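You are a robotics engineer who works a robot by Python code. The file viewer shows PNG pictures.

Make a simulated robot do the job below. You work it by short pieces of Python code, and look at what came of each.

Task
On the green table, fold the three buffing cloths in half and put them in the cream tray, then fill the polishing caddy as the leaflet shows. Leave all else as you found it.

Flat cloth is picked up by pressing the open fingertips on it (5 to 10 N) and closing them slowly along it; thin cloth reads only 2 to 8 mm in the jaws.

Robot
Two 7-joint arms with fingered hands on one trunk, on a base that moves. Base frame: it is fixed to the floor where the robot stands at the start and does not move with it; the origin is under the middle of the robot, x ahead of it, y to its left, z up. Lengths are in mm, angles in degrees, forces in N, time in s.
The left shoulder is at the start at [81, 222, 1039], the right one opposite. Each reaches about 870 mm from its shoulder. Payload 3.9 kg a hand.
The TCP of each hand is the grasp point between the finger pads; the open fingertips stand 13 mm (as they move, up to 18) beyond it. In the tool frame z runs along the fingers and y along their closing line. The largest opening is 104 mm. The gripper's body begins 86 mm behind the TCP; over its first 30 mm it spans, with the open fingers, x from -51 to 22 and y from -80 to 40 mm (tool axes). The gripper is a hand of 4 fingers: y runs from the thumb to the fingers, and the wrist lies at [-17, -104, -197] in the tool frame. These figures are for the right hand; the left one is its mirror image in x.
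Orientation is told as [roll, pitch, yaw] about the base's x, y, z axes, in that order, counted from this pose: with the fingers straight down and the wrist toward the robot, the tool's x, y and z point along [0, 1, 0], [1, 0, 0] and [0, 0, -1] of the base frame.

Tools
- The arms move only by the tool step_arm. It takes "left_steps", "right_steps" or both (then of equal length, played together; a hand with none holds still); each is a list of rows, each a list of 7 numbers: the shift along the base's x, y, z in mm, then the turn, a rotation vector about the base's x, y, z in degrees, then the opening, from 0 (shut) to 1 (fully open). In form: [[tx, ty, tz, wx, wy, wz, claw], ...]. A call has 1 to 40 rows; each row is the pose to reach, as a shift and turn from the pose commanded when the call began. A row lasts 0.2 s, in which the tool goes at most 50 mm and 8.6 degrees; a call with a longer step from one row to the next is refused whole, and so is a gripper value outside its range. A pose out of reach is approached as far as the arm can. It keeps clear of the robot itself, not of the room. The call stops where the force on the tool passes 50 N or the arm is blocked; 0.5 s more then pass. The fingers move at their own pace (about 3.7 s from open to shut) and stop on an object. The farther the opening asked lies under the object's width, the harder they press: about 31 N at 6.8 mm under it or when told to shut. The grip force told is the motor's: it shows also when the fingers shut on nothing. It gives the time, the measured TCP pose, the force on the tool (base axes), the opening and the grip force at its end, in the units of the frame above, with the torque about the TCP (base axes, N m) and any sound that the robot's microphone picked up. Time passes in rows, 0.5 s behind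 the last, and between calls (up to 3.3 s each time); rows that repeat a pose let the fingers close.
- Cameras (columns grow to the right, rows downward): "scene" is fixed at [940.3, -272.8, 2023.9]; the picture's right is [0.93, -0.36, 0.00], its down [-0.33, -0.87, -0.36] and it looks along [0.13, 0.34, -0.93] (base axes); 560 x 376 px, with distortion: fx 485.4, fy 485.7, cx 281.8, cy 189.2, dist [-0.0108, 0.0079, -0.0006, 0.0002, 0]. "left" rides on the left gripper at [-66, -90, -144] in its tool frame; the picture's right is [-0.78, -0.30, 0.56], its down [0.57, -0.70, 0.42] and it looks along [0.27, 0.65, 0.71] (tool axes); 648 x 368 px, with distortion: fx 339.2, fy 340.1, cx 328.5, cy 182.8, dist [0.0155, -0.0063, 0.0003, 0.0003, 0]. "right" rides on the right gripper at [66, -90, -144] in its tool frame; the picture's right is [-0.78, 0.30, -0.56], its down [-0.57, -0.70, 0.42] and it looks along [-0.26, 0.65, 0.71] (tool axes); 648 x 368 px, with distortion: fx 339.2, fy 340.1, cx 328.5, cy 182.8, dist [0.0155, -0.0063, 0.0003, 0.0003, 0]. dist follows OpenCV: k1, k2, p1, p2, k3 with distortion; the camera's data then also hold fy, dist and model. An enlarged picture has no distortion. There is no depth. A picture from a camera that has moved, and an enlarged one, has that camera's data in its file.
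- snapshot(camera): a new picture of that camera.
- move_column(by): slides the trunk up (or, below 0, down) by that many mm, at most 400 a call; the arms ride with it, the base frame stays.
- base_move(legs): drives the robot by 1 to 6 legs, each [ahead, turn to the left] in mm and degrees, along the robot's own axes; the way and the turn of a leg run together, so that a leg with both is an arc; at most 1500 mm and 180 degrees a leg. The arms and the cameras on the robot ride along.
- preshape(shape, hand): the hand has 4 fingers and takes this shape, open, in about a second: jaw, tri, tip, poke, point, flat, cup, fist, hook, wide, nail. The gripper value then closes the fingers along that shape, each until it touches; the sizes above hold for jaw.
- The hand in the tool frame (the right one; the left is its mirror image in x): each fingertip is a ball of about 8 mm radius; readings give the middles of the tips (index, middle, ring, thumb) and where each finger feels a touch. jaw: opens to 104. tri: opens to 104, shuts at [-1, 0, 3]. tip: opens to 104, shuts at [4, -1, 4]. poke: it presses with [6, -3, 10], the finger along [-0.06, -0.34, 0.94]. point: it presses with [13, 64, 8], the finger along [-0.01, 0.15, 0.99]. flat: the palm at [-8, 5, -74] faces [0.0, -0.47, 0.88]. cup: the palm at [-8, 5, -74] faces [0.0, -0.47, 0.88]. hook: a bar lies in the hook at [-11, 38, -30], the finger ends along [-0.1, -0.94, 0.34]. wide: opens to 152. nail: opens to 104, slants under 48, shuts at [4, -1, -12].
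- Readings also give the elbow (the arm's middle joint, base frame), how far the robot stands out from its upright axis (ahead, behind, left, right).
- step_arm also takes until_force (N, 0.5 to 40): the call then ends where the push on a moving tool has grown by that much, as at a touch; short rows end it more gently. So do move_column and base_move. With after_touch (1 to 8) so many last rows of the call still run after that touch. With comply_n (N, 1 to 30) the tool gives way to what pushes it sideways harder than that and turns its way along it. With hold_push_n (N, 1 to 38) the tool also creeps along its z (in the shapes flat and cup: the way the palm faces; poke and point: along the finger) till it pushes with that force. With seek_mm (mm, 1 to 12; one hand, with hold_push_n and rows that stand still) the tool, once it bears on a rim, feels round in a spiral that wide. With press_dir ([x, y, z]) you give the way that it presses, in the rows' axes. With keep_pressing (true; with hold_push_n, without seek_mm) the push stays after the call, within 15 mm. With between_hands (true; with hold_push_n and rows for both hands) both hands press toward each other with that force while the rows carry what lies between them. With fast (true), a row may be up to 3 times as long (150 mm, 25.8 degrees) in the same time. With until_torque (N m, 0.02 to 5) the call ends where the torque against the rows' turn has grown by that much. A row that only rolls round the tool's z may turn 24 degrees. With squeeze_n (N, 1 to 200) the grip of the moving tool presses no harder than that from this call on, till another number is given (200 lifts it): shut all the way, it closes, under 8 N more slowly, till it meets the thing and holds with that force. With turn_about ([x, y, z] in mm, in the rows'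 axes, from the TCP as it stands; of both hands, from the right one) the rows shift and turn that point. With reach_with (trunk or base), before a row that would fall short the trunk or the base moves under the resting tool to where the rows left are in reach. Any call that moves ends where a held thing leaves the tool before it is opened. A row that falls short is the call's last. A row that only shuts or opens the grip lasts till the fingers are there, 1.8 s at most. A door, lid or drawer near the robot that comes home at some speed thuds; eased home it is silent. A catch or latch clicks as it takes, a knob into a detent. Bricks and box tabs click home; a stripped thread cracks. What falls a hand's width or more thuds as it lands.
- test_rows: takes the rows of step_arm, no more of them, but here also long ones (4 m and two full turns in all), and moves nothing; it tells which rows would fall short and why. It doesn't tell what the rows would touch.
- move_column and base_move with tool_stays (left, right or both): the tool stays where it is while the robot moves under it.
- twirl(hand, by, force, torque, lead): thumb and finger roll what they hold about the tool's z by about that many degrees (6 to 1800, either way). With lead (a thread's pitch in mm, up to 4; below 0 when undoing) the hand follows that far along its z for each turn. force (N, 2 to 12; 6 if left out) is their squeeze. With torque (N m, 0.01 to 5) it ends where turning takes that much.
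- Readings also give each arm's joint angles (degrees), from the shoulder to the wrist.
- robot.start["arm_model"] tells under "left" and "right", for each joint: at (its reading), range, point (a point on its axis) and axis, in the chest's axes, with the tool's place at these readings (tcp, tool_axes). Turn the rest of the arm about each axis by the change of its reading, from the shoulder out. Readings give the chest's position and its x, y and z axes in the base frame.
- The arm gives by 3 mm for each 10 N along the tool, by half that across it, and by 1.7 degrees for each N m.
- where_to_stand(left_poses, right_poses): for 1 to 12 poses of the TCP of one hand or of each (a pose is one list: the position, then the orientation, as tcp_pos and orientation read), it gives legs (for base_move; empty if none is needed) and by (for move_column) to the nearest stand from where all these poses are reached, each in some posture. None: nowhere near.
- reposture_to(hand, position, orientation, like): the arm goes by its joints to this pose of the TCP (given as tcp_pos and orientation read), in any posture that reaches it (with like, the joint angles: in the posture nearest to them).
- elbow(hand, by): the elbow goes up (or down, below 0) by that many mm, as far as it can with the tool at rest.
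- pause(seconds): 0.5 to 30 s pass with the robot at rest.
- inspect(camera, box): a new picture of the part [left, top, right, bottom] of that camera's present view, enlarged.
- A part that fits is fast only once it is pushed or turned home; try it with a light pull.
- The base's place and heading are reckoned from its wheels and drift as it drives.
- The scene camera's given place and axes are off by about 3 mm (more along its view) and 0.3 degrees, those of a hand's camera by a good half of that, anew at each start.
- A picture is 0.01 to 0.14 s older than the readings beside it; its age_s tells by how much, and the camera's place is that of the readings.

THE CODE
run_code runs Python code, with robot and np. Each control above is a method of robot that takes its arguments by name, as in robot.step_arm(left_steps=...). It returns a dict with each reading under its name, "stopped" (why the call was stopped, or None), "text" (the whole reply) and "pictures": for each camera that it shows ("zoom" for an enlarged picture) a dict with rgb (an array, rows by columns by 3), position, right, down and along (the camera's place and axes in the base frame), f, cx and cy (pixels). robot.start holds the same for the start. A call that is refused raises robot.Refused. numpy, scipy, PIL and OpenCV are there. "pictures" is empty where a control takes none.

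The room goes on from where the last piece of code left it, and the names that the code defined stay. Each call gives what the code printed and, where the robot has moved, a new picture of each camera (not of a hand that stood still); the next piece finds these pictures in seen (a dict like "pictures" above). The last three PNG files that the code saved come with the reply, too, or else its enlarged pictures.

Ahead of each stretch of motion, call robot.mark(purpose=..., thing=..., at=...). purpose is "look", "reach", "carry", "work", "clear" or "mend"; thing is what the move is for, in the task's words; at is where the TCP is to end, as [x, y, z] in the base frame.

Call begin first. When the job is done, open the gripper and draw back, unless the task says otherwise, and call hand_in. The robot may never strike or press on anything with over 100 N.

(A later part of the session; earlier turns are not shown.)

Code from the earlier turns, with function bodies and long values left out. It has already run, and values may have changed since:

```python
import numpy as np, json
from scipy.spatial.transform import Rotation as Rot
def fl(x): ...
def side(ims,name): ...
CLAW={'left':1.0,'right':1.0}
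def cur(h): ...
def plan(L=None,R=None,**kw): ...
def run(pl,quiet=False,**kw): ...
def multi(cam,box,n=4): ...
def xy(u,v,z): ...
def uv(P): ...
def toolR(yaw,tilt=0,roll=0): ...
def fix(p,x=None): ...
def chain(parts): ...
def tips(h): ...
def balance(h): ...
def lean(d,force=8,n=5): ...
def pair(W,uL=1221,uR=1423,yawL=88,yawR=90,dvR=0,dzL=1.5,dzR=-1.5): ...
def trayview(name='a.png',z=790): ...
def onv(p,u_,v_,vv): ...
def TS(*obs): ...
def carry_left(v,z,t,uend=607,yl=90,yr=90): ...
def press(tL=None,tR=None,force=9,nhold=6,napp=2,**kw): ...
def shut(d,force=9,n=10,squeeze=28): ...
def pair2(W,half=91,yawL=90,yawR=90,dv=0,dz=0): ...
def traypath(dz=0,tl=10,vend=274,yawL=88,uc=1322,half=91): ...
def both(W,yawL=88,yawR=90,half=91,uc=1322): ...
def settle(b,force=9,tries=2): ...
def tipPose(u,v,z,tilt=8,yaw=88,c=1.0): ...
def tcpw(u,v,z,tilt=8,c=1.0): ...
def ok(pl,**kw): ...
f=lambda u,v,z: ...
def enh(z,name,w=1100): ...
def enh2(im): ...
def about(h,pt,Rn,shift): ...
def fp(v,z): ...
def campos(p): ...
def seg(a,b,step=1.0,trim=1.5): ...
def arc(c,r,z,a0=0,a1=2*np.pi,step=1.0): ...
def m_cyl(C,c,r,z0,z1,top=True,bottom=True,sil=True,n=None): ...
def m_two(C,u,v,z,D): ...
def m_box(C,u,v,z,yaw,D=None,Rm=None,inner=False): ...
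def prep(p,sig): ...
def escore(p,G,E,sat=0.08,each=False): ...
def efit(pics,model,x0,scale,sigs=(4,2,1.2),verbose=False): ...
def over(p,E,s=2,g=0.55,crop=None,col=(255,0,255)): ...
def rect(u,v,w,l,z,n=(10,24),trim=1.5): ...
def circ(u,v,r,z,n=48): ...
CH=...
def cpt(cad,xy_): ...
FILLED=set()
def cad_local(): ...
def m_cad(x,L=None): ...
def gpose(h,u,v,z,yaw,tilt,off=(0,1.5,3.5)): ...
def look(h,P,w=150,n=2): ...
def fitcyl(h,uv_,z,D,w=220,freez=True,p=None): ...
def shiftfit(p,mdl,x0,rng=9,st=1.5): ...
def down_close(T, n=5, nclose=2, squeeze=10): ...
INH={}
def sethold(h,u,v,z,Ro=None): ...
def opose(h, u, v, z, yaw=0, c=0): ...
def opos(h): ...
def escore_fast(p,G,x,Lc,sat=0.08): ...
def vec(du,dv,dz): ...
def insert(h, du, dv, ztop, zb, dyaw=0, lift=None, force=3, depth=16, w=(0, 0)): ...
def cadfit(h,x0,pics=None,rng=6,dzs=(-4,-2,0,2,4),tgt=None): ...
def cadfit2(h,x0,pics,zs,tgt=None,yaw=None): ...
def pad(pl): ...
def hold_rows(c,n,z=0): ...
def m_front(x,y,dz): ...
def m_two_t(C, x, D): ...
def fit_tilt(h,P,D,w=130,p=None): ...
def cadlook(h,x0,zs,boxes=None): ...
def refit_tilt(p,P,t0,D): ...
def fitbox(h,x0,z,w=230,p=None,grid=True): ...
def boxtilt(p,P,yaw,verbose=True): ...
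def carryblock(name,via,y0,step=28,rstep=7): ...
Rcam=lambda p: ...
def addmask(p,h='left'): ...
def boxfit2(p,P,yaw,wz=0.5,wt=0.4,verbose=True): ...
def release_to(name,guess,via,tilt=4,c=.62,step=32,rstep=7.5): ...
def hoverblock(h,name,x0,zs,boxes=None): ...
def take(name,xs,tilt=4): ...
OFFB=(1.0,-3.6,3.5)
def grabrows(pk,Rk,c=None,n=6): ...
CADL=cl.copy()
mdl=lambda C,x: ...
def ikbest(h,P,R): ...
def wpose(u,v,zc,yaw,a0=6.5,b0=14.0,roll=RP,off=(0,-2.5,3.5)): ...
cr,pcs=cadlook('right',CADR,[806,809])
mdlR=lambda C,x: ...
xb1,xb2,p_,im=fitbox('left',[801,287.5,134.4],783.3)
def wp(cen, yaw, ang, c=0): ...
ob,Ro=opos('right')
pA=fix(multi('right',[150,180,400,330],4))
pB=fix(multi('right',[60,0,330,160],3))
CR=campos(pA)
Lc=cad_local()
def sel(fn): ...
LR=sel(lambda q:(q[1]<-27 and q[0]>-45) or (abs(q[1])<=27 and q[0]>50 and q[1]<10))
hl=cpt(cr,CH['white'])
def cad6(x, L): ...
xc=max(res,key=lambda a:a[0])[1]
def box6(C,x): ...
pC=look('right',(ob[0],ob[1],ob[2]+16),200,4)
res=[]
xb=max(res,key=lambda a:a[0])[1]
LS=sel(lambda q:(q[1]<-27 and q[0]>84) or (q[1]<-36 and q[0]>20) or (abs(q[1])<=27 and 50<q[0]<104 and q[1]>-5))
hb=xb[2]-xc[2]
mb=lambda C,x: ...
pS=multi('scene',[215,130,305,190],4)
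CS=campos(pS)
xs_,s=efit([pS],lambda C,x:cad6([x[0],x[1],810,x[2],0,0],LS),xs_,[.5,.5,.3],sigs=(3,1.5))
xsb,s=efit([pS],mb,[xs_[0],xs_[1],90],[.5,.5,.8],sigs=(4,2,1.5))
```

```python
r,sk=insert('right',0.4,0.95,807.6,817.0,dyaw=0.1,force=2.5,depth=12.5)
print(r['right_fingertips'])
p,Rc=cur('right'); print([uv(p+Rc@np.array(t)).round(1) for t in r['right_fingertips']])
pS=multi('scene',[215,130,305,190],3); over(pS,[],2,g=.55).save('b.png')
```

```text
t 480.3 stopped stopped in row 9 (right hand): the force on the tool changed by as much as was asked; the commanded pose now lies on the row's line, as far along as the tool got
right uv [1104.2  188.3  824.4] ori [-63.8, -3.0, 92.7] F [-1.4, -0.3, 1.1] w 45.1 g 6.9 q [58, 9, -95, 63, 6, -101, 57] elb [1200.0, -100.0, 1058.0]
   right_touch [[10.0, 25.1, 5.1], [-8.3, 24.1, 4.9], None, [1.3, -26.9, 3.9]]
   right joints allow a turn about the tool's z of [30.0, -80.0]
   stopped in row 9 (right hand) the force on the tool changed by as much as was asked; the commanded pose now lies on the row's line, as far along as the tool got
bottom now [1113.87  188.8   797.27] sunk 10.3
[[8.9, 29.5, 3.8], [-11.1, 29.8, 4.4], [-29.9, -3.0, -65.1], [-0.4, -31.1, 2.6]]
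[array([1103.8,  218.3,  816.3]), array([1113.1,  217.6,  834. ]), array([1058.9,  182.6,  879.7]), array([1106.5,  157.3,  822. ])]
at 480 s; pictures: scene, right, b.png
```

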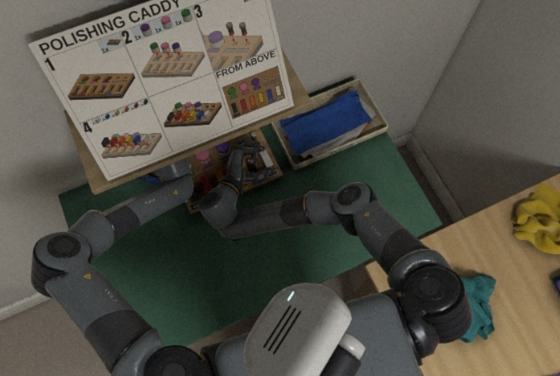

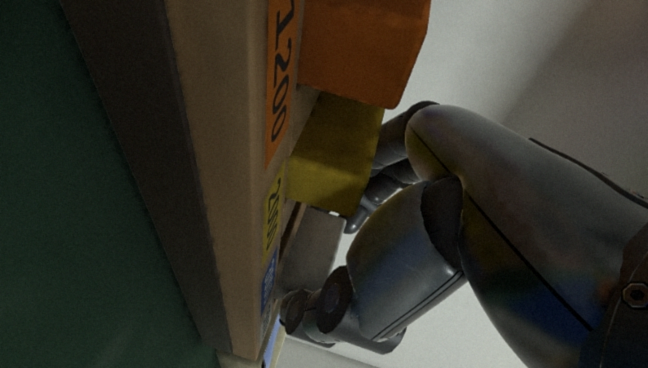

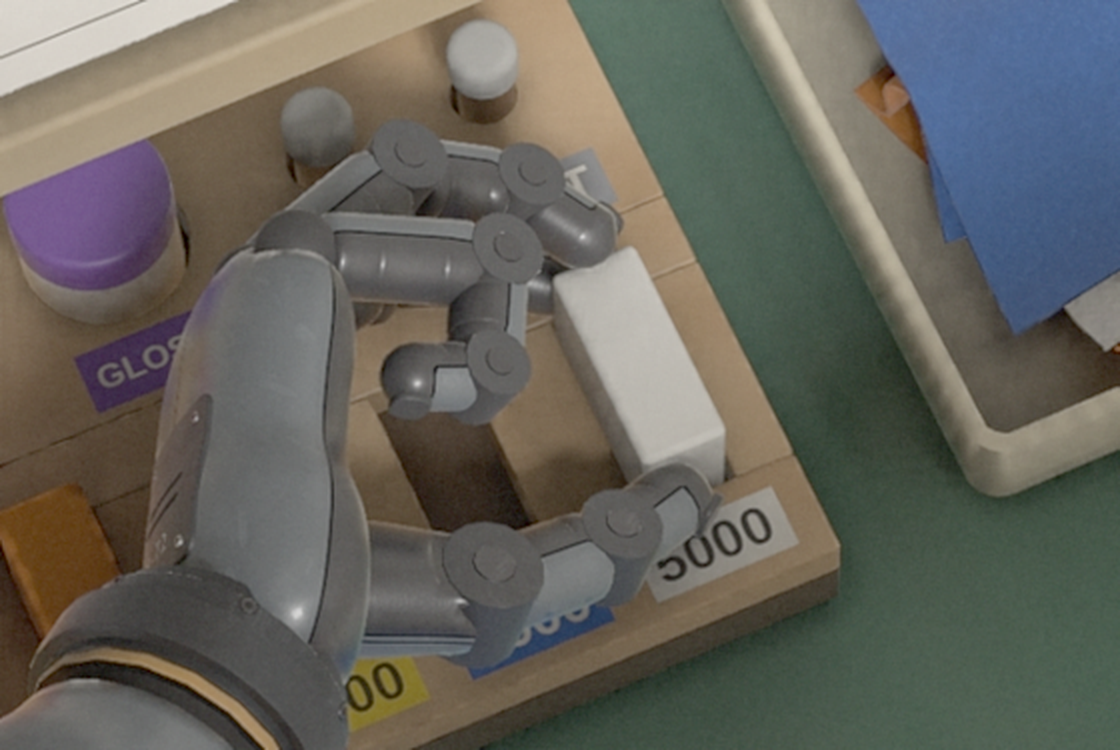

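```python
CLAW['right']=.64
p,Rc=cur('right')
Rr=[(p+[0,0,30],Rc,.64),(xy(1135,168,893),toolR(90,2,-45),.68),(xy(1215,105,905),toolR(91,4,-18),.7),(xy(1295,30,905),toolR(92,6,0),.7)]
rr=plan(None,Rr,step=28,rstep=7)['right_steps']
u,v=(xb1[:2]+xb2[:2])/2; yaw=(xb1[2]+xb2[2])/2; z=(783.3+xb2[3])/2
pk,Rk=gpose('left',u,v,z+27,yaw,7,off=OFFB)
lr=grabrows(pk,Rk)
pre=[[0,0,.6,0,0,0,0.],[0,0,.6,0,0,0,.64],[0,0,4,0,0,0,.64]]
rr=[fl(a) for a in pre[1:]]+rr
ll=[fl([0,0,0,0,0,0,.62])]*2+lr
while len(ll)<len(rr): ll.append(list(ll[-1]))
rr+= [list(rr[-1])]; ll+=[list(ll[-1])]
rr[0]=fl([0,0,0,0,0,0,.64])
pl={'left_steps':ll,'right_steps':rr}; o=ok(pl); print(len(ll),len(rr),o)
for a,b in zip(ll,rr): print(uv(cur('left')[0]+np.array(a[:3])).round(0),uv(p+np.array(b[:3])).round(0),np.round(a[3:],2),np.round(b[3:],2))
if o[0] and len(ll)==len(rr):
    robot.mark(purpose='reach',thing='blue block (right hand lets go of the white block and draws back)',at=fl(pk))
    r=run(pl,squeeze_n=7)
    pb=addmask(look('left',(u,v,z+14),220,3)); xh,E=boxfit2(pb,np.array([u,v,z]),yaw,wz=3,verbose=False); print('held',xh.round(2)); over(pb,E,1.5,g=.45).save('c.png')
    pS=multi('scene',[170,115,305,215],3); over(pS,[],2,g=.55).save('b.png')
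```

```text
17 17 (True, 'every row is in reach')
[799. 290. 844.] [1104.  188.  824.] [0.   0.   0.   0.62] [0.   0.   0.   0.64]
[799. 290. 844.] [1104.  188.  828.] [0.   0.   0.   0.62] [0.   0.   0.   0.64]
[800. 291. 841.] [1104.  188.  838.] [0.08 0.03 0.01 0.62] [0.   0.   0.   0.64]
[802. 292. 835.] [1106.  187.  864.] [0.19 0.08 0.02 0.62] [-0.16  1.11  0.06  0.64]
[802. 292. 828.] [1116.  181.  880.] [0.21 0.08 0.02 0.62] [-1.03  7.62  0.4   0.66]
[802. 292. 821.] [1126.  174.  889.] [0.21 0.08 0.02 0.62] [-1.7  14.18  0.77  0.67]
[802. 292. 816.] [1140.  165.  894.] [0.21 0.08 0.02 0.62] [-1.91 20.77  1.23  0.68]
[802. 292. 813.] [1156.  152.  899.] [0.21 0.08 0.02 0.62] [-1.88 27.35  1.82  0.69]
[802. 292. 813.] [1175.  138.  902.] [0.21 0.08 0.02 0.62] [-1.82 33.93  2.52  0.7 ]
[802. 292. 813.] [1196.  121.  904.] [0.21 0.08 0.02 0.  ] [-1.76 40.26  3.27  0.7 ]
[802. 292. 813.] [1216.  104.  905.] [0.21 0.08 0.02 0.  ] [-1.7  45.96  4.01  0.7 ]
[802. 292. 813.] [1236.   87.  905.] [0.21 0.08 0.02 0.  ] [-1.66 51.12  4.76  0.7 ]
[802. 292. 813.] [1255.   69.  905.] [0.21 0.08 0.02 0.  ] [-1.63 55.77  5.49  0.7 ]
[802. 292. 813.] [1274.   50.  905.] [0.21 0.08 0.02 0.  ] [-1.6  59.87  6.22  0.7 ]
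[802. 292. 813.] [1288.   37.  905.] [0.21 0.08 0.02 0.  ] [-1.58 62.54  6.77  0.7 ]
[802. 292. 813.] [1295.   30.  905.] [0.21 0.08 0.02 0.  ] [-1.57 63.67  7.02  0.7 ]
[802. 292. 813.] [1295.   30.  905.] [0.21 0.08 0.02 0.  ] [-1.57 63.67  7.02  0.7 ]
t 485.2 stopped None
left uv [802.8 292.5 813.3] ori [0.1, -6.8, 137.5] F [0.0, -0.9, 0.4] w 40.8 g 6.9 q [73, 46, -106, 85, 43, -73, 130] elb [655.0, -6.0, 1180.0]
right uv [1295.4   30.1  904.9] ori [-0.4, -6.1, 94.9] F [0.3, -0.4, -0.4] w 71.8 g 0.0 q [10, 99, -48, 136, 14, -35, 80] elb [1477.0, -363.0, 1241.0]
   left_touch [[-2.1, 21.2, 3.3], [11.4, 24.0, 2.8], None, [0.2, -25.1, 4.3]]
   left joints allow a turn about the tool's z of [150.0, -70.0]
   right joints allow a turn about the tool's z of [110.0, -20.0]
held [802.69 286.95 782.31 140.38   0.92   0.08]
at 485 s; pictures: scene, right, left, c.png, b.png
```

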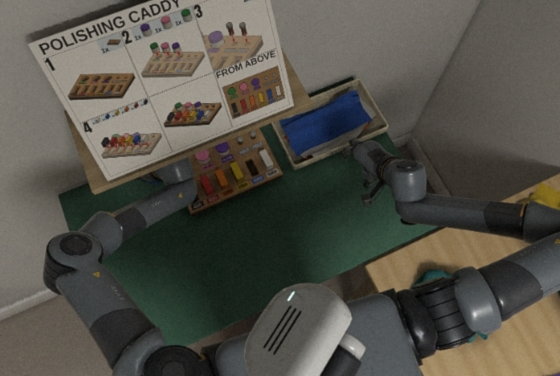

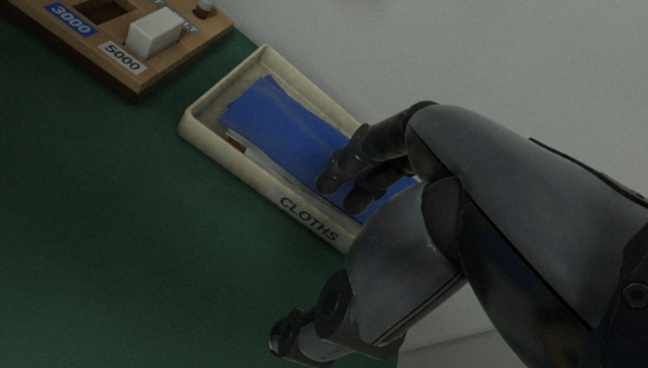

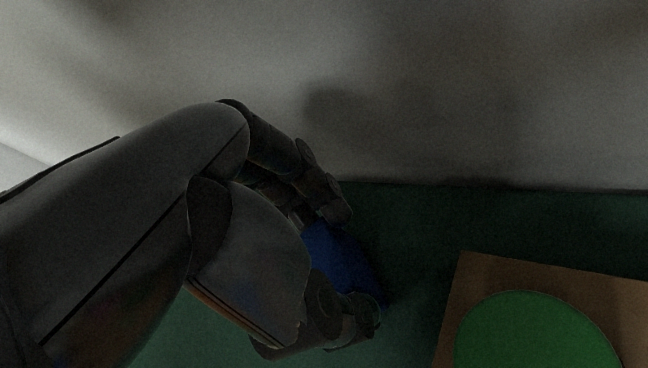

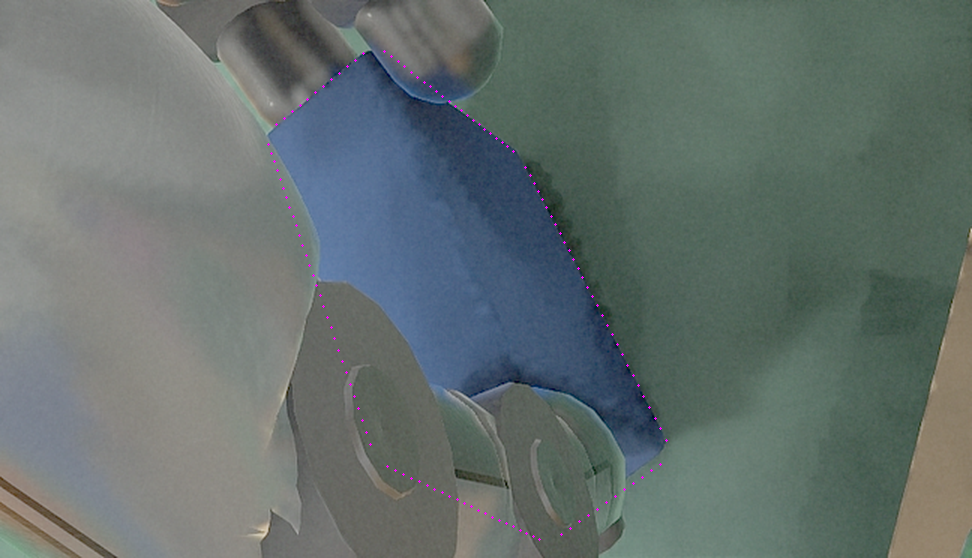

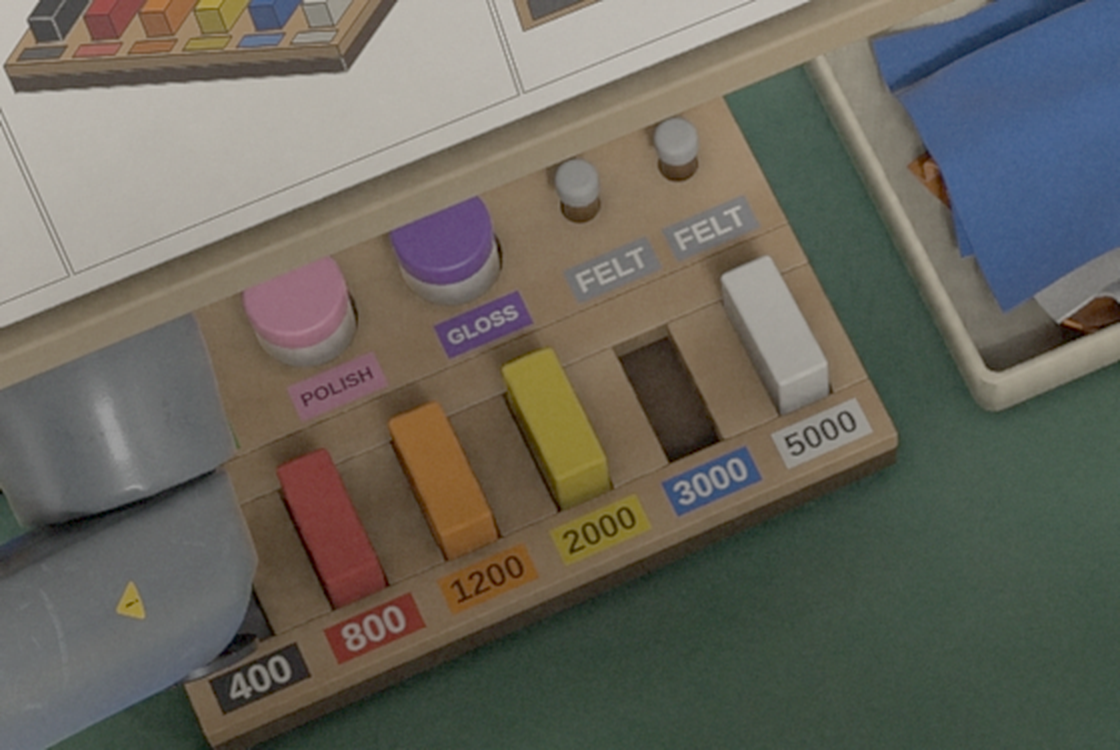

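```python
FILLED.add('white')
s=robot.snapshot(camera='left'); print({k:v for k,v in s.items() if k.startswith('left') or k=='clock'})
pb=addmask(look('left',(u,v,z+14),220,4)); xh2,E=boxfit2(pb,np.array([xh[0],xh[1],z]),xh[3],wz=3,verbose=True); print('held',xh2.round(2))
print(r['left_fingertips'])
p,Rc=cur('left')
Ro=Rot.from_euler('z',xh2[3],degrees=True).as_matrix()
for t in r['left_fingertips']+[a for a in r['left_touch'] if a]:
    q=uv(p+Rc@np.array(t)); print((Ro.T@(q-xh2[:3])).round(1))
```

```text
{}
    [802.73 286.92 782.33 140.41   0.91   0.18] 56.7
    [802.7  286.94 782.32 140.36   0.92   0.06] 56.7
    [802.73 286.92 782.33 140.41   0.91   0.18] 56.7
held [802.7  286.94 782.32 140.36   0.92   0.06]
[[-9.1, 22.2, 2.9], [10.9, 30.2, 3.5], [30.4, -6.6, -61.8], [0.3, -31.0, 3.0]]
[ 24.8 -15.7  30.7]
[34.8  3.4 31.1]
[-7.3 27.2 91.6]
[-26.8  -0.9  24.4]
[24.5 -8.6 30.2]
[28.7  4.6 31.1]
[-20.9  -1.6  23.8]
at 485 s; pictures: 1031_zoom.png, 1032_zoom.png, 1033_zoom.png
```

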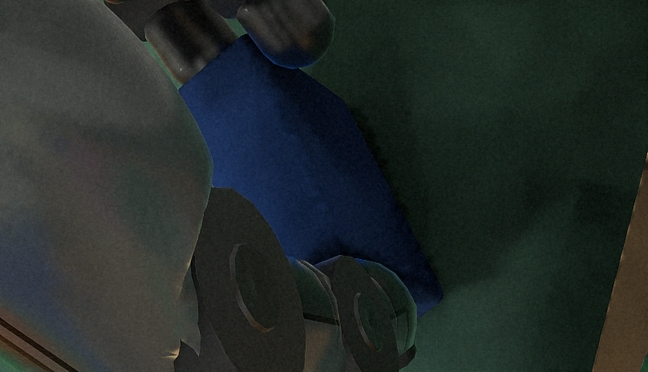

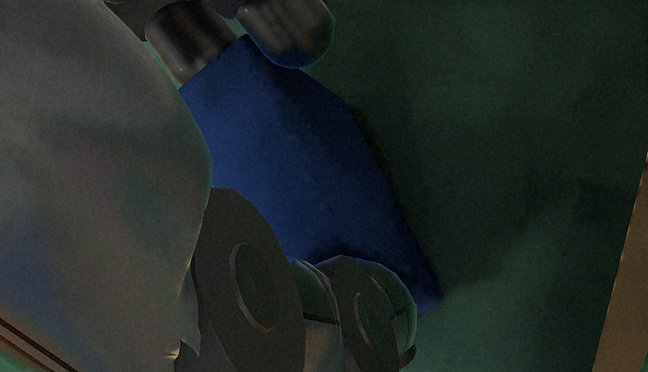

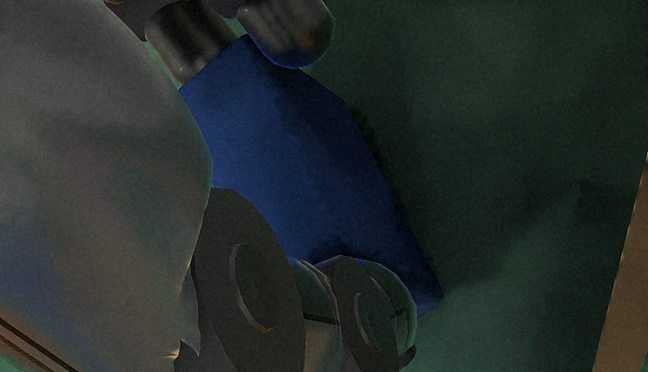

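```python
sethold('left',xh2[0],xh2[1],z,Rot.from_euler('z',xh2[3],degrees=True).as_matrix())
CADL=CADL+np.array([-0.8,0.2,0,0]); hl=cpt(CADL,CH['blue']); print(hl)
via=[(808,240,813,131),(835,180,842,113),(920,166,853,97),(1030,180,852,91),(1065,185,840,90.3)]
ob,_=opos('left')
L=[opose('left',ob[0]+1,ob[1],ob[2]+20,yaw=xh2[3])]+[opose('left',a,b,c_,yaw=y) for a,b,c_,y in via]+[opose('left',hl[0],hl[1],817.5,yaw=90.25)]
pl=plan(L,None,step=28,rstep=7); o=ok(pl); print(o,len(pl['left_steps']))
p,Rc=cur('left')
for a in pl['left_steps']:
    Rm=Rot.from_rotvec(a[3:6],degrees=True).as_matrix()@Rc; P=p+np.array(a[:3])
    print(uv(P+Rm@INH['left']['o']).round(0),'wrist',uv(P+Rm@np.array([17,-104,-197])).round(0),a[6])
```

```text
left in hand [ 3.9  -7.49 30.22]
[1067.89053992  185.26553003  812.41172121]
(True, 'every row is in reach') 17
[803. 287. 796.] wrist [ 880.  191. 1010.] 0.0
[805. 270. 808.] wrist [ 877.  169. 1023.] 0.0
[807. 244. 812.] wrist [ 869.  137. 1026.] 0.0
[813. 220. 821.] wrist [ 864.  107. 1035.] 0.0
[820. 198. 832.] wrist [ 860.   80. 1046.] 0.0
[833. 181. 841.] wrist [ 859.   60. 1056.] 0.0
[856. 174. 847.] wrist [ 867.   51. 1061.] 0.0
[881. 170. 851.] wrist [ 882.   46. 1065.] 0.0
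[906. 167. 853.] wrist [ 899.   44. 1067.] 0.0
[932. 166. 853.] wrist [ 920.   43. 1067.] 0.0
[958. 168. 853.] wrist [ 942.   46. 1067.] 0.0
[984. 172. 853.] wrist [ 965.   50. 1067.] 0.0
[1010.  177.  852.] wrist [ 988.   55. 1067.] 0.0
[1036.  181.  852.] wrist [1013.   60. 1066.] 0.0
[1061.  184.  844.] wrist [1036.   63. 1058.] 0.0
[1068.  185.  827.] wrist [1043.   64. 1041.] 0.0
[1068.  185.  818.] wrist [1043.   64. 1032.] 0.0
at 485 s; pictures: scene
```

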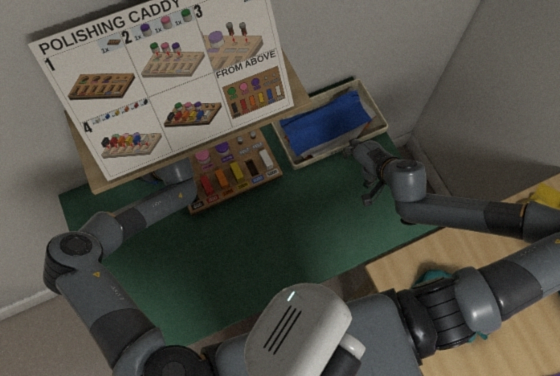

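```python
robot.mark(purpose='carry',thing='blue block',at=fl(opose('left',hl[0],hl[1],800.5,yaw=90.25)[0]))
r=run(pl)
cl,xb,hl=hoverblock('left','blue',CADL,[810,813])
```

```text
t 489.1 stopped None
left uv [1072.8  188.3  848.8] ori [-0.1, -7.2, 87.5] F [-0.2, -1.2, 0.1] w 40.6 g 7.2 q [80, 31, -107, 97, 29, -65, 115] elb [736.0, 13.0, 1191.0]
   left_touch [[-2.4, 21.4, 2.3], [11.9, 24.8, 2.9], None, [0.3, -24.8, 4.4]]
   left joints allow a turn about the tool's z of [150.0, -110.0]
left caddy [(218, [1002.14, 184.81, 812.55, 0.83]), (218, [1002.14, 184.81, 812.56, 0.82])]
by pose [1068.63  185.07  817.87] 90.34 slot [1068.13  185.76  812.55] 90.83
    [1068.3   186.38  816.94   90.81    0.54    0.74] 72.9
    [1068.3   186.38  816.94   90.8     0.53    0.72] 72.9
    [1068.3   186.37  816.94   90.8     0.52    0.74] 72.9
shift [-0.17 -0.61] dyaw 0.02
at 489 s; pictures: scene, left, a.png, b.png
```

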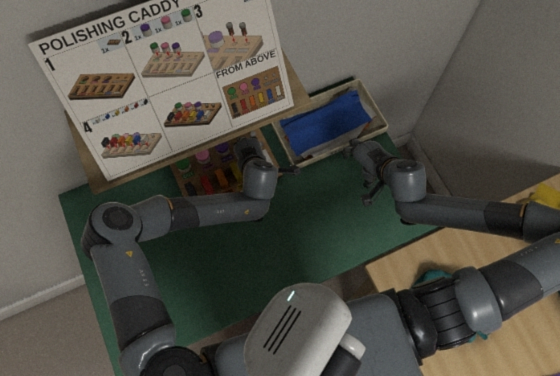

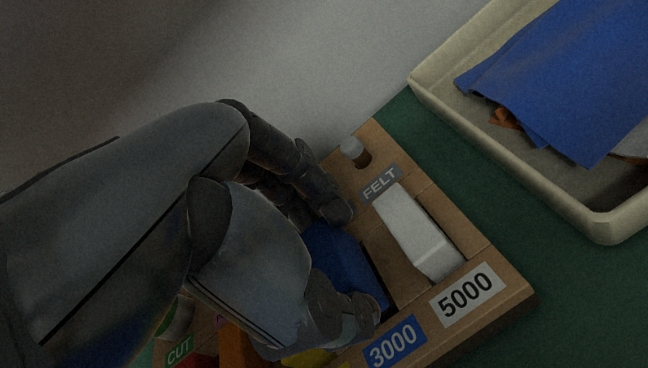

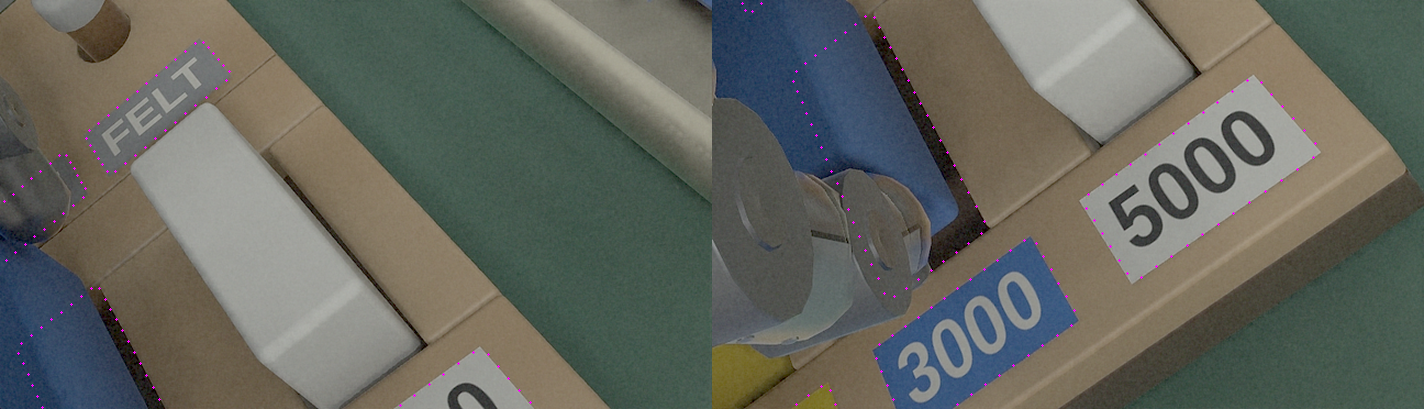

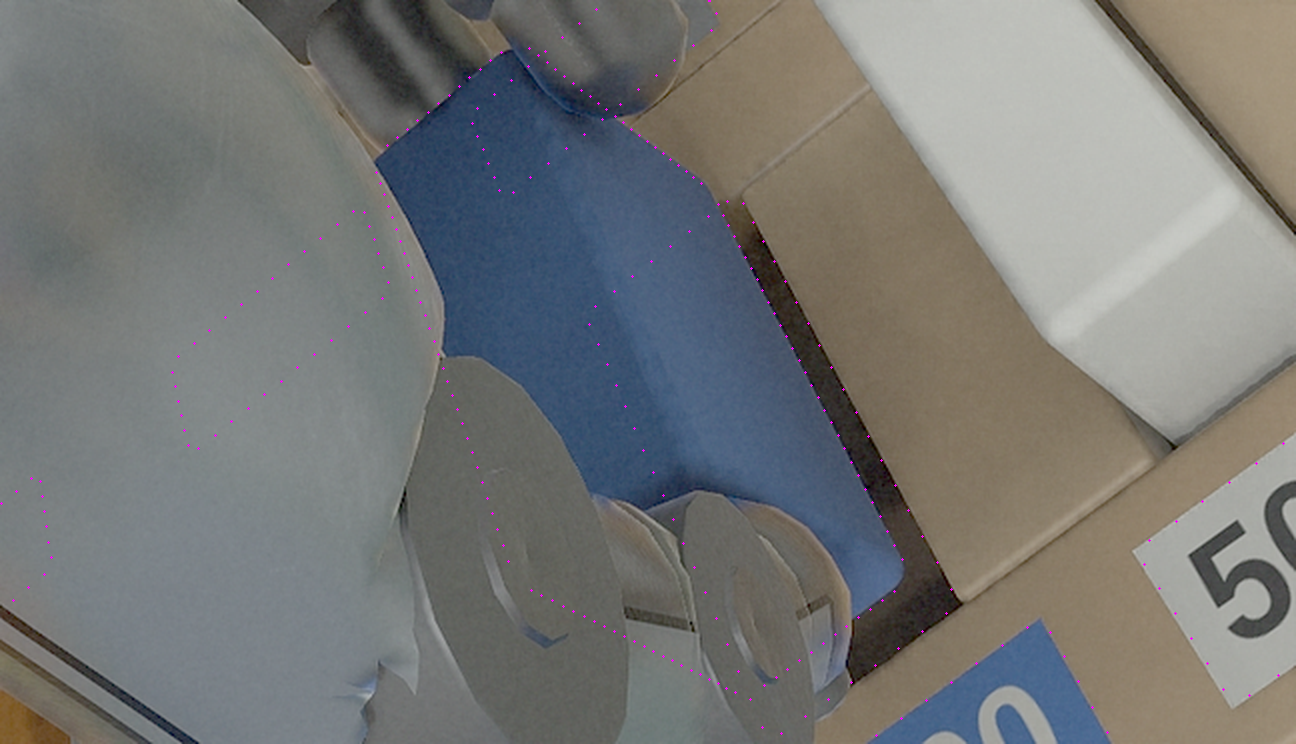

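```python
CADL=cl.copy()
r,sk=insert('left',-0.45,-0.1,812.55,817.4,dyaw=0,force=2.5)
if sk>9: FILLED.add('blue')
```

```text
t 491.9 stopped stopped in row 11 (left hand): the force on the tool changed by as much as was asked; the commanded pose now lies on the row's line, as far along as the tool got
left uv [1072.4  188.4  831.1] ori [-0.1, -7.1, 87.5] F [-0.1, -1.3, 0.8] w 40.6 g 7.1 q [78, 30, -107, 94, 27, -64, 115] elb [739.0, 11.0, 1178.0]
   left_touch [[-2.1, 20.4, 2.7], [10.5, 24.7, 3.4], None, [-0.1, -25.7, 4.1]]
   left joints allow a turn about the tool's z of [140.0, -100.0]
   stopped in row 11 (left hand) the force on the tool changed by as much as was asked; the commanded pose now lies on the row's line, as far along as the tool got
bottom now [1068.23  185.04  800.17] sunk 12.4
at 492 s; pictures: scene, left
```

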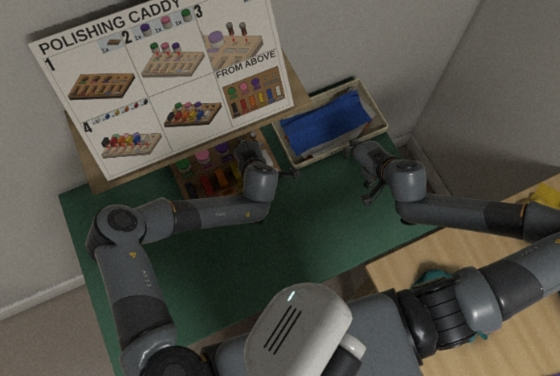

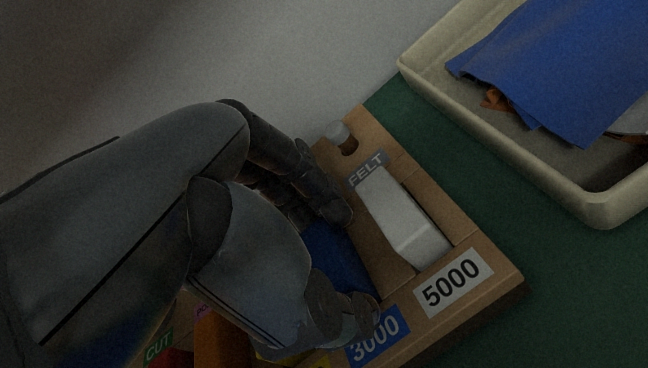

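```python
CLAW['left']=.64
p,Rc=cur('left')
L=[(p+[0,0,32],Rc,.64),(xy(1020,140,895),toolR(86,7),.7),(xy(900,60,915),toolR(85,7),.8),(xy(810,10,920),toolR(82,7),.8)]
rows=[fl([0,0,0,0,0,0,.64]),fl([0,0,4,0,0,0,.64])]+plan(L,None,step=32,rstep=7)['left_steps']
pl={'left_steps':rows}; o=ok(pl); print(o,[ (uv(p+np.array(a[:3])).round(0).tolist(),a[6]) for a in rows])
if o[0]:
    robot.mark(purpose='clear',thing='blue block',at=fl(L[-1][0]))
    r=run(pl)
    pS=multi('scene',[160,105,305,215],3); over(pS,[],2,g=.55).save('a.png')
    over(look('left',(1003,215,820),330,3),[],2,g=.55).save('b.png')
    over(multi('scene',[20,0,310,190],2),[],2,g=.8).save('c.png')
```

```text
(False, "left hand would fall short: row 14, 15 (row 14: the arm would meet the robot's body; short by 26.0 mm and 1.0 degrees; another posture of the arm reaches the last pose; with reach_with the robot looks for a place from which the rows are in reach)") [([1072.0, 188.0, 831.0], 0.64), ([1072.0, 188.0, 835.0], 0.64), ([1072.0, 188.0, 847.0], 0.64), ([1066.0, 182.0, 875.0], 0.647), ([1046.0, 163.0, 886.0], 0.672), ([1023.0, 142.0, 894.0], 0.697), ([999.0, 124.0, 901.0], 0.723), ([974.0, 106.0, 906.0], 0.751), ([948.0, 89.0, 910.0], 0.777), ([921.0, 73.0, 913.0], 0.795), ([895.0, 57.0, 915.0], 0.8), ([868.0, 41.0, 918.0], 0.8), ([840.0, 26.0, 919.0], 0.8), ([820.0, 15.0, 920.0], 0.8), ([810.0, 10.0, 920.0], 0.8)]
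at 492 s; pictures: scene
```

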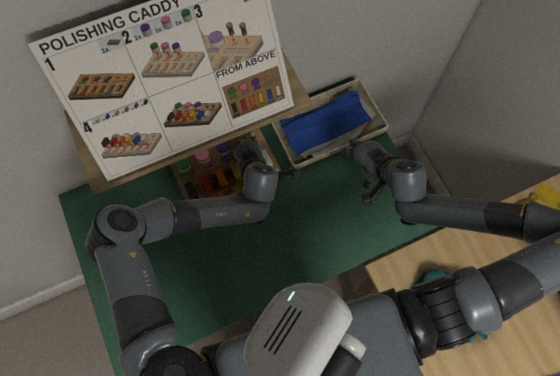

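```python
L=[(p+[0,0,32],Rc,.64),(xy(1020,145,895),toolR(86,7),.7),(xy(910,95,908),toolR(86,7),.8),(xy(810,75,912),toolR(86,7),.8)]
rows=[fl([0,0,0,0,0,0,.64]),fl([0,0,4,0,0,0,.64])]+plan(L,None,step=32,rstep=7)['left_steps']
pl={'left_steps':rows}; o=ok(pl); print(o,[ (uv(p+np.array(a[:3])).round(0).tolist(),a[6]) for a in rows])
if o[0]:
    robot.mark(purpose='clear',thing='blue block',at=fl(L[-1][0]))
    r=run(pl)
    pS=multi('scene',[160,105,305,215],3); over(pS,[],2,g=.55).save('a.png')
    over(look('left',(1003,215,820),330,3),[],2,g=.55).save('b.png')
    over(multi('scene',[20,0,310,190],2),[],2,g=.8).save('c.png')
```

```text
(True, 'every row is in reach') [([1072.0, 188.0, 831.0], 0.64), ([1072.0, 188.0, 835.0], 0.64), ([1072.0, 188.0, 847.0], 0.64), ([1066.0, 182.0, 875.0], 0.648), ([1044.0, 163.0, 887.0], 0.673), ([1020.0, 145.0, 895.0], 0.7), ([993.0, 129.0, 900.0], 0.732), ([965.0, 115.0, 904.0], 0.765), ([936.0, 104.0, 906.0], 0.791), ([906.0, 94.0, 908.0], 0.8), ([875.0, 86.0, 910.0], 0.8), ([844.0, 80.0, 911.0], 0.8), ([821.0, 76.0, 912.0], 0.8), ([810.0, 75.0, 912.0], 0.8)]
t 496.3 stopped None
left uv [809.1  74.8 911.6] ori [-0.1, -7.0, 89.0] F [0.0, -1.0, 0.6] w 85.2 g 0.0 q [83, 90, -127, 144, 1, -58, 115] elb [505.0, -135.0, 1284.0]
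   left joints allow a turn about the tool's z of [50.0, -10.0]
at 496 s; pictures: scene, left, a.png, b.png, c.png
```

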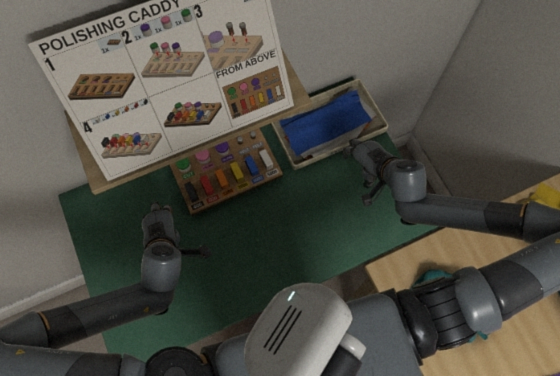

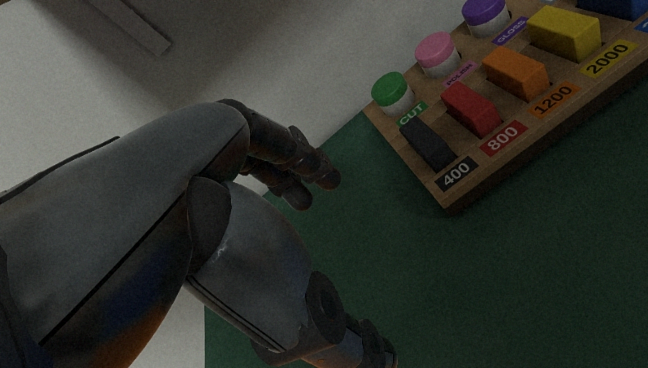

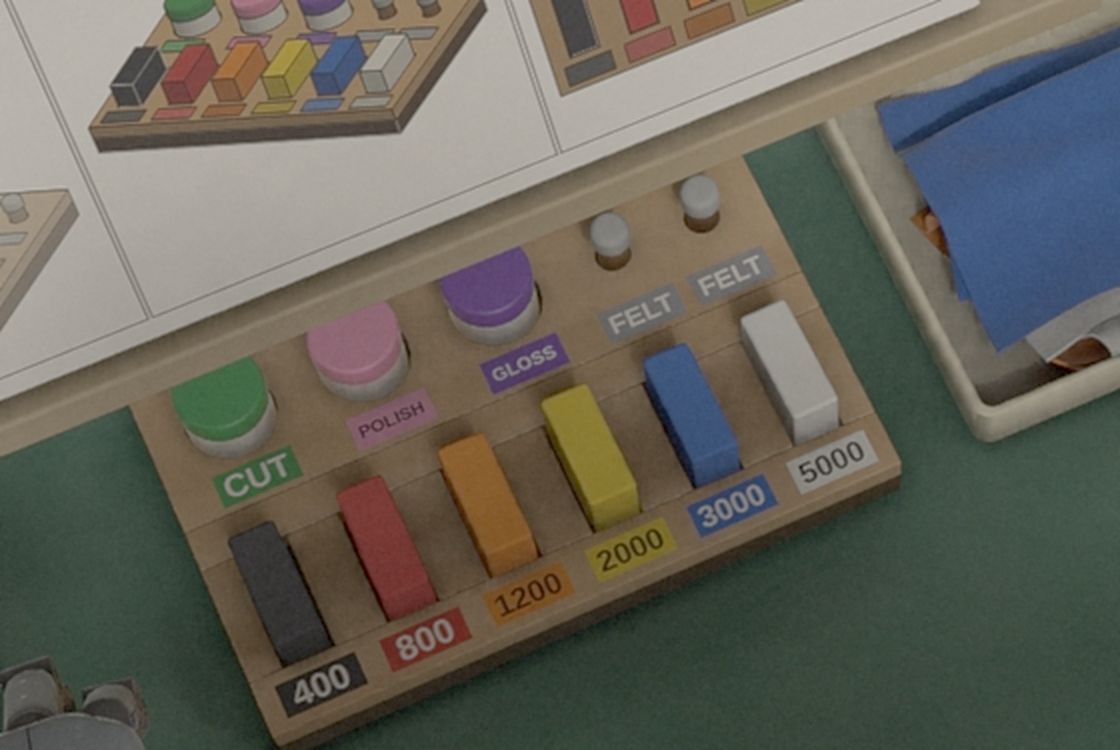

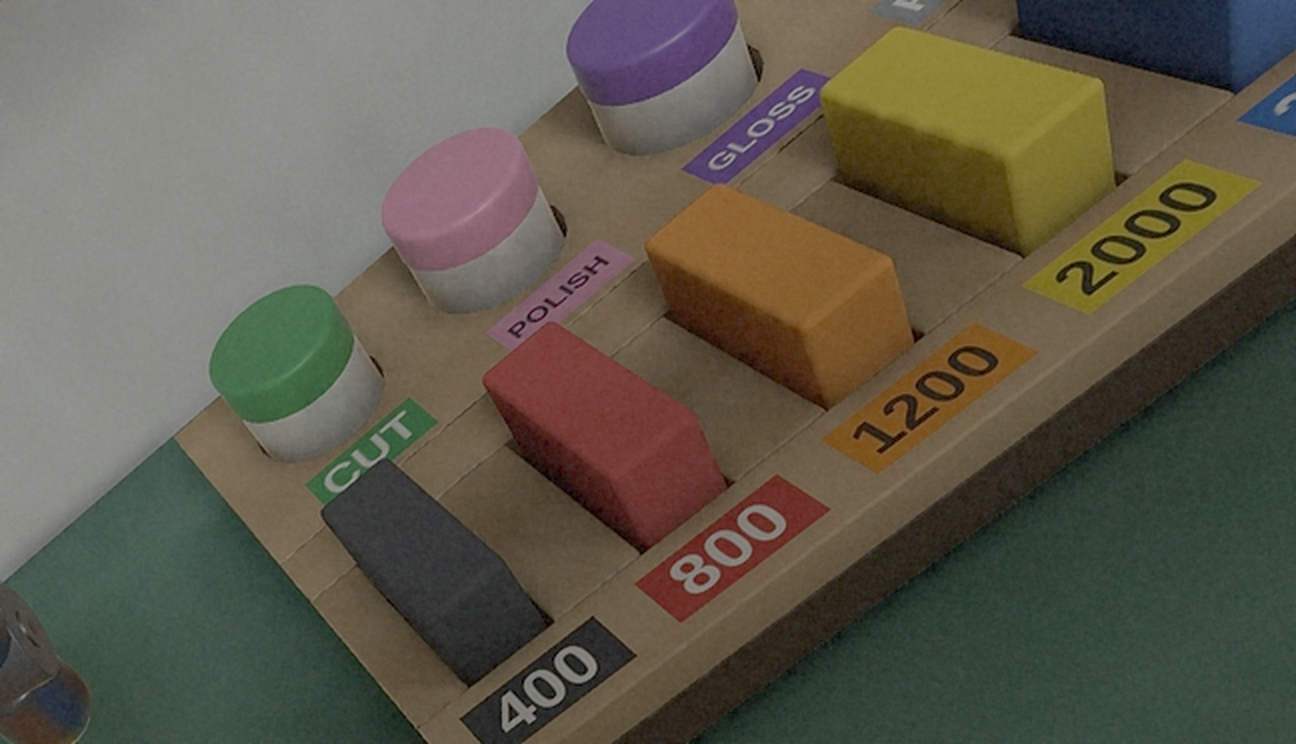

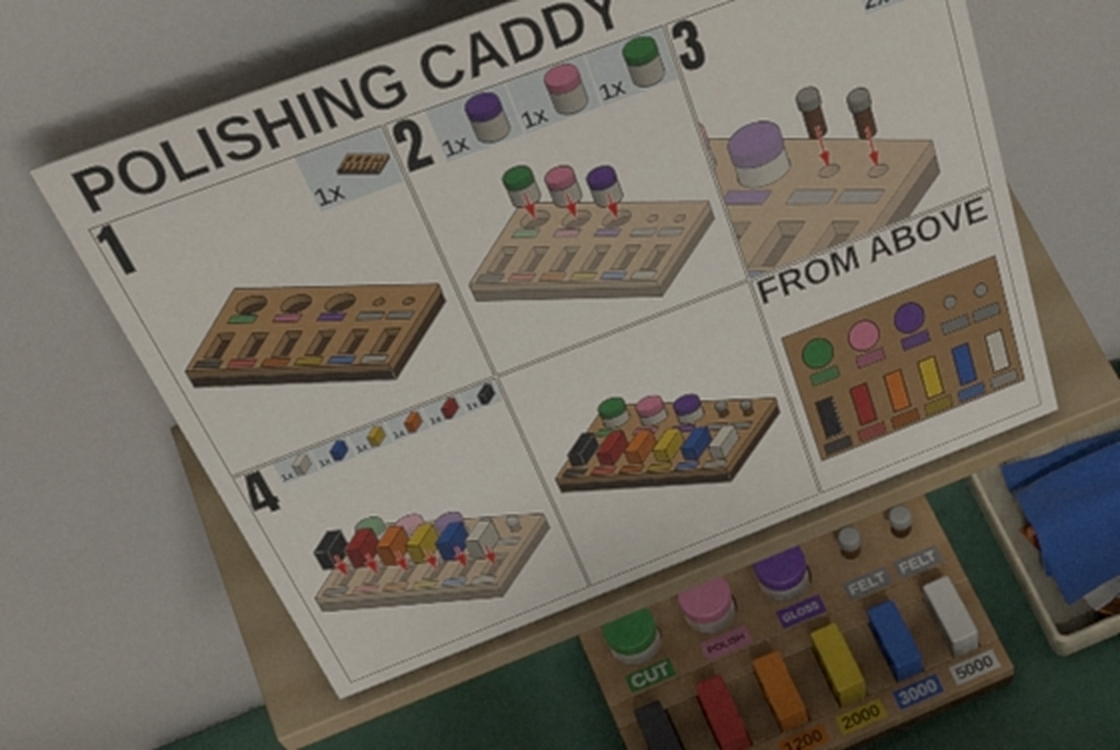

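```python
pS=multi('scene',[160,105,305,215],4); CS=campos(pS)
LS2=sel(lambda q:q[1]<-27 or 30<q[1]<62)
xs_,s=efit([pS],lambda C,x:cad6([x[0],x[1],810,x[2],0,0],LS2),[1113.5,189,0.3],[.5,.5,.2],sigs=(3,1.5)); print('scene caddy',xs_.round(2),round(s))
E=cad6([*xs_[:2],810,xs_[2],0,0],LS2); Rz=Rot.from_euler('z',xs_[2],degrees=True).as_matrix()
for nme in ('black','red','orange','yellow','blue','white'):
    c0=np.array([*xs_[:2],0])+Rz@np.array([CH[nme][0]-110,0,0])
    x,s=efit([pS],lambda C,x:[e[e[:,2]>810.5] for e in m_box(C,x[0],x[1],x[3],x[2]) if (e[:,2]>810.5).sum()>3],[c0[0],c0[1],90+xs_[2],798.5],[.5,.5,.8,.01],sigs=(3,1.5))
    print(nme,'offset of top from slot centre if fully seated',(x[:2]-c0[:2]).round(1),'yaw',round(x[2]-90-xs_[2],1),round(x[3],1))
    E+=m_box(CS,x[0],x[1],x[3],x[2])
over(pS,E,1.6,g=.55).save('a.png')
from PIL import Image
a=robot.start['pictures']['scene']['rgb'] if 'pictures' in robot.start else None
b=robot.snapshot(camera='scene')['pictures']['scene']['rgb']
im=np.hstack([a,b]).astype(float); im=(255*(im/255)**.7).astype(np.uint8); Image.fromarray(im).resize((1680,564),Image.LANCZOS).save('b.png')
side([over(multi('scene',[260,65,400,180],3),[],1.3,g=.6),over(look('right',(1300,230,800),330,3),[],1.3,g=.55)],'c.png')
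```

```text
scene caddy [1114.75  192.17    0.85] 383
black offset of top from slot centre if fully seated [-1.  -0.2] yaw -1.6 798.5
red offset of top from slot centre if fully seated [ 1.5 -1.8] yaw 1.6 798.5
orange offset of top from slot centre if fully seated [-0.2 -1.7] yaw -0.5 798.5
yellow offset of top from slot centre if fully seated [0.9 0.4] yaw -0.5 798.5
blue offset of top from slot centre if fully seated [-0.  -0.3] yaw 1.0 798.5
white offset of top from slot centre if fully seated [-0.8 -0.1] yaw -0.7 798.5
at 496 s; pictures: a.png, b.png, c.png
```

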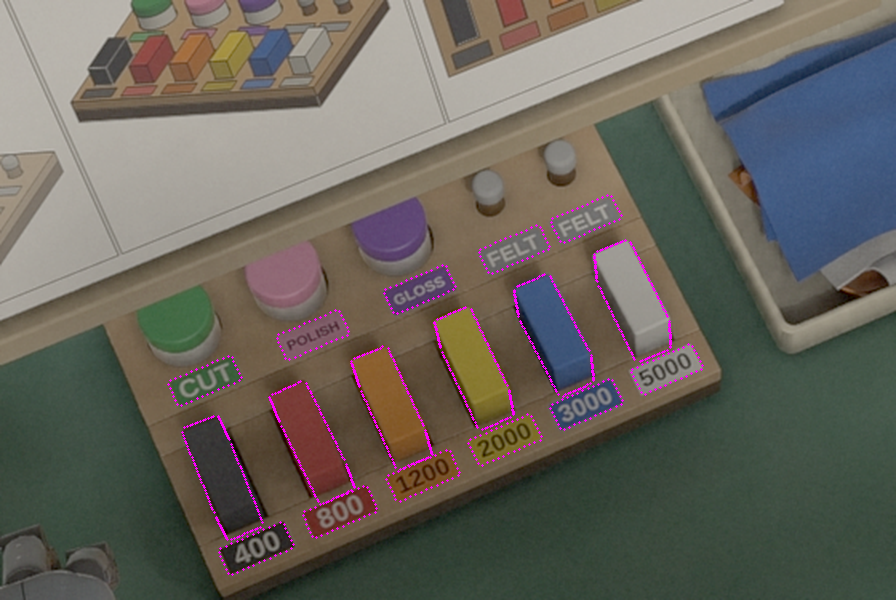

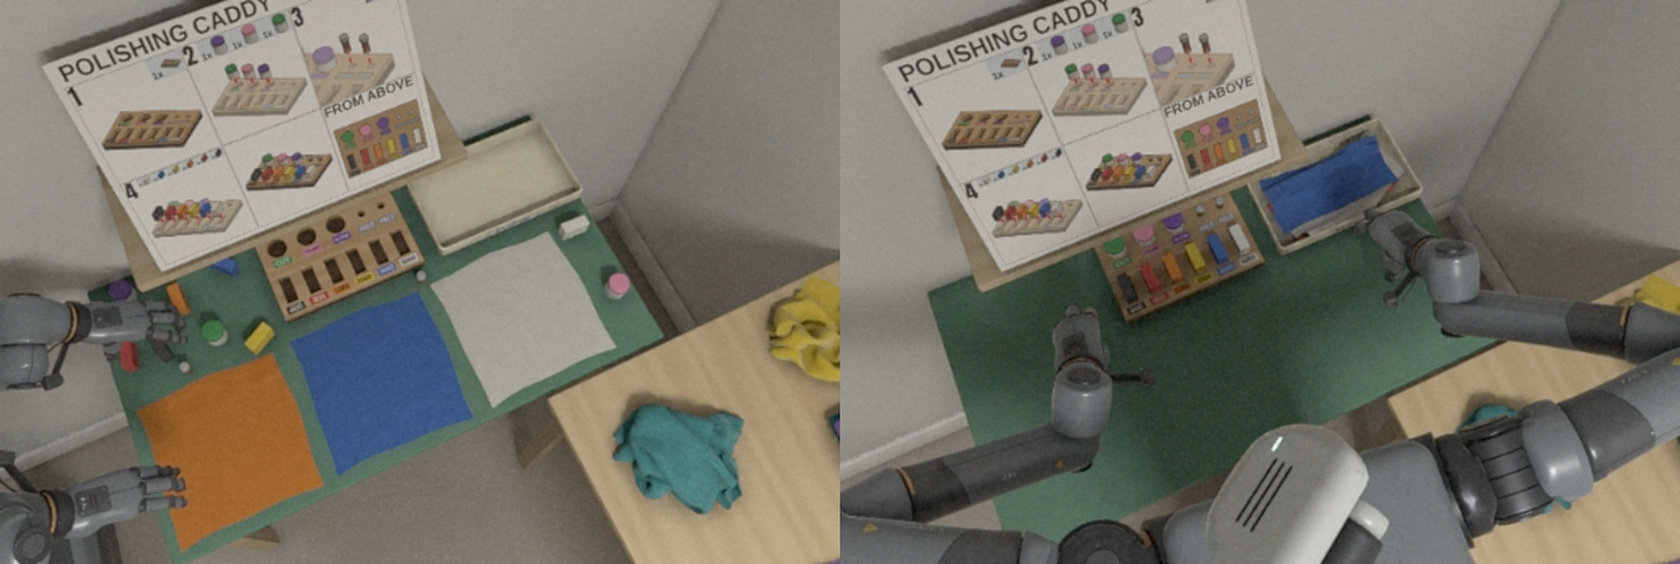

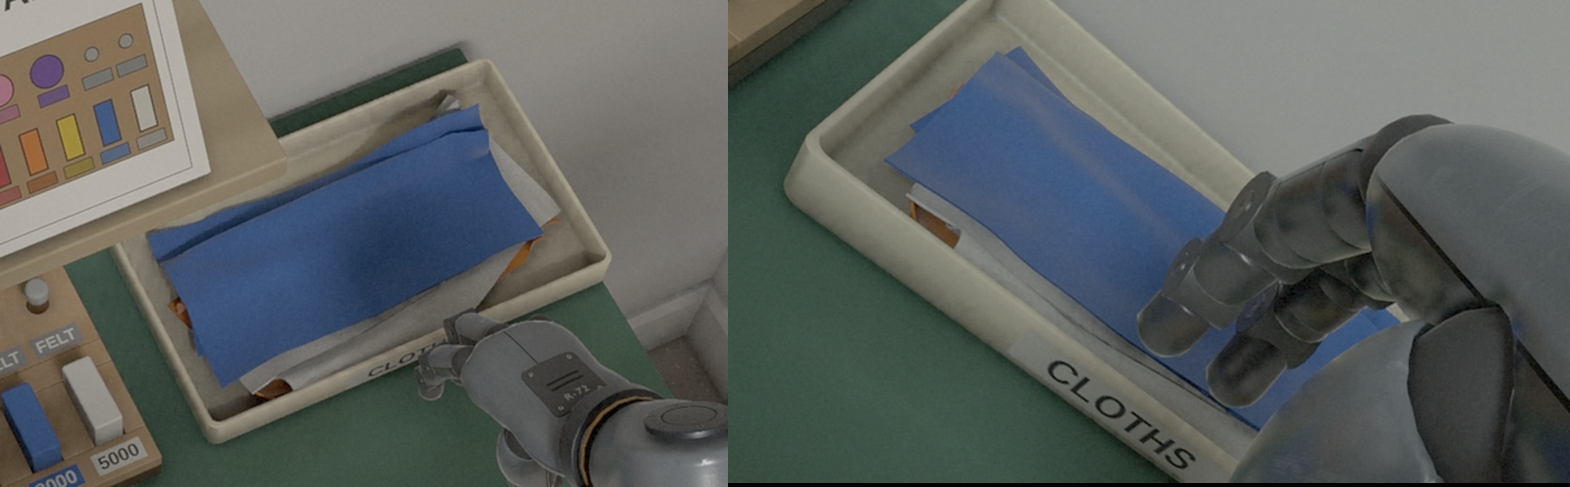

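Request:
hand_in()

```text
Handed in.
```

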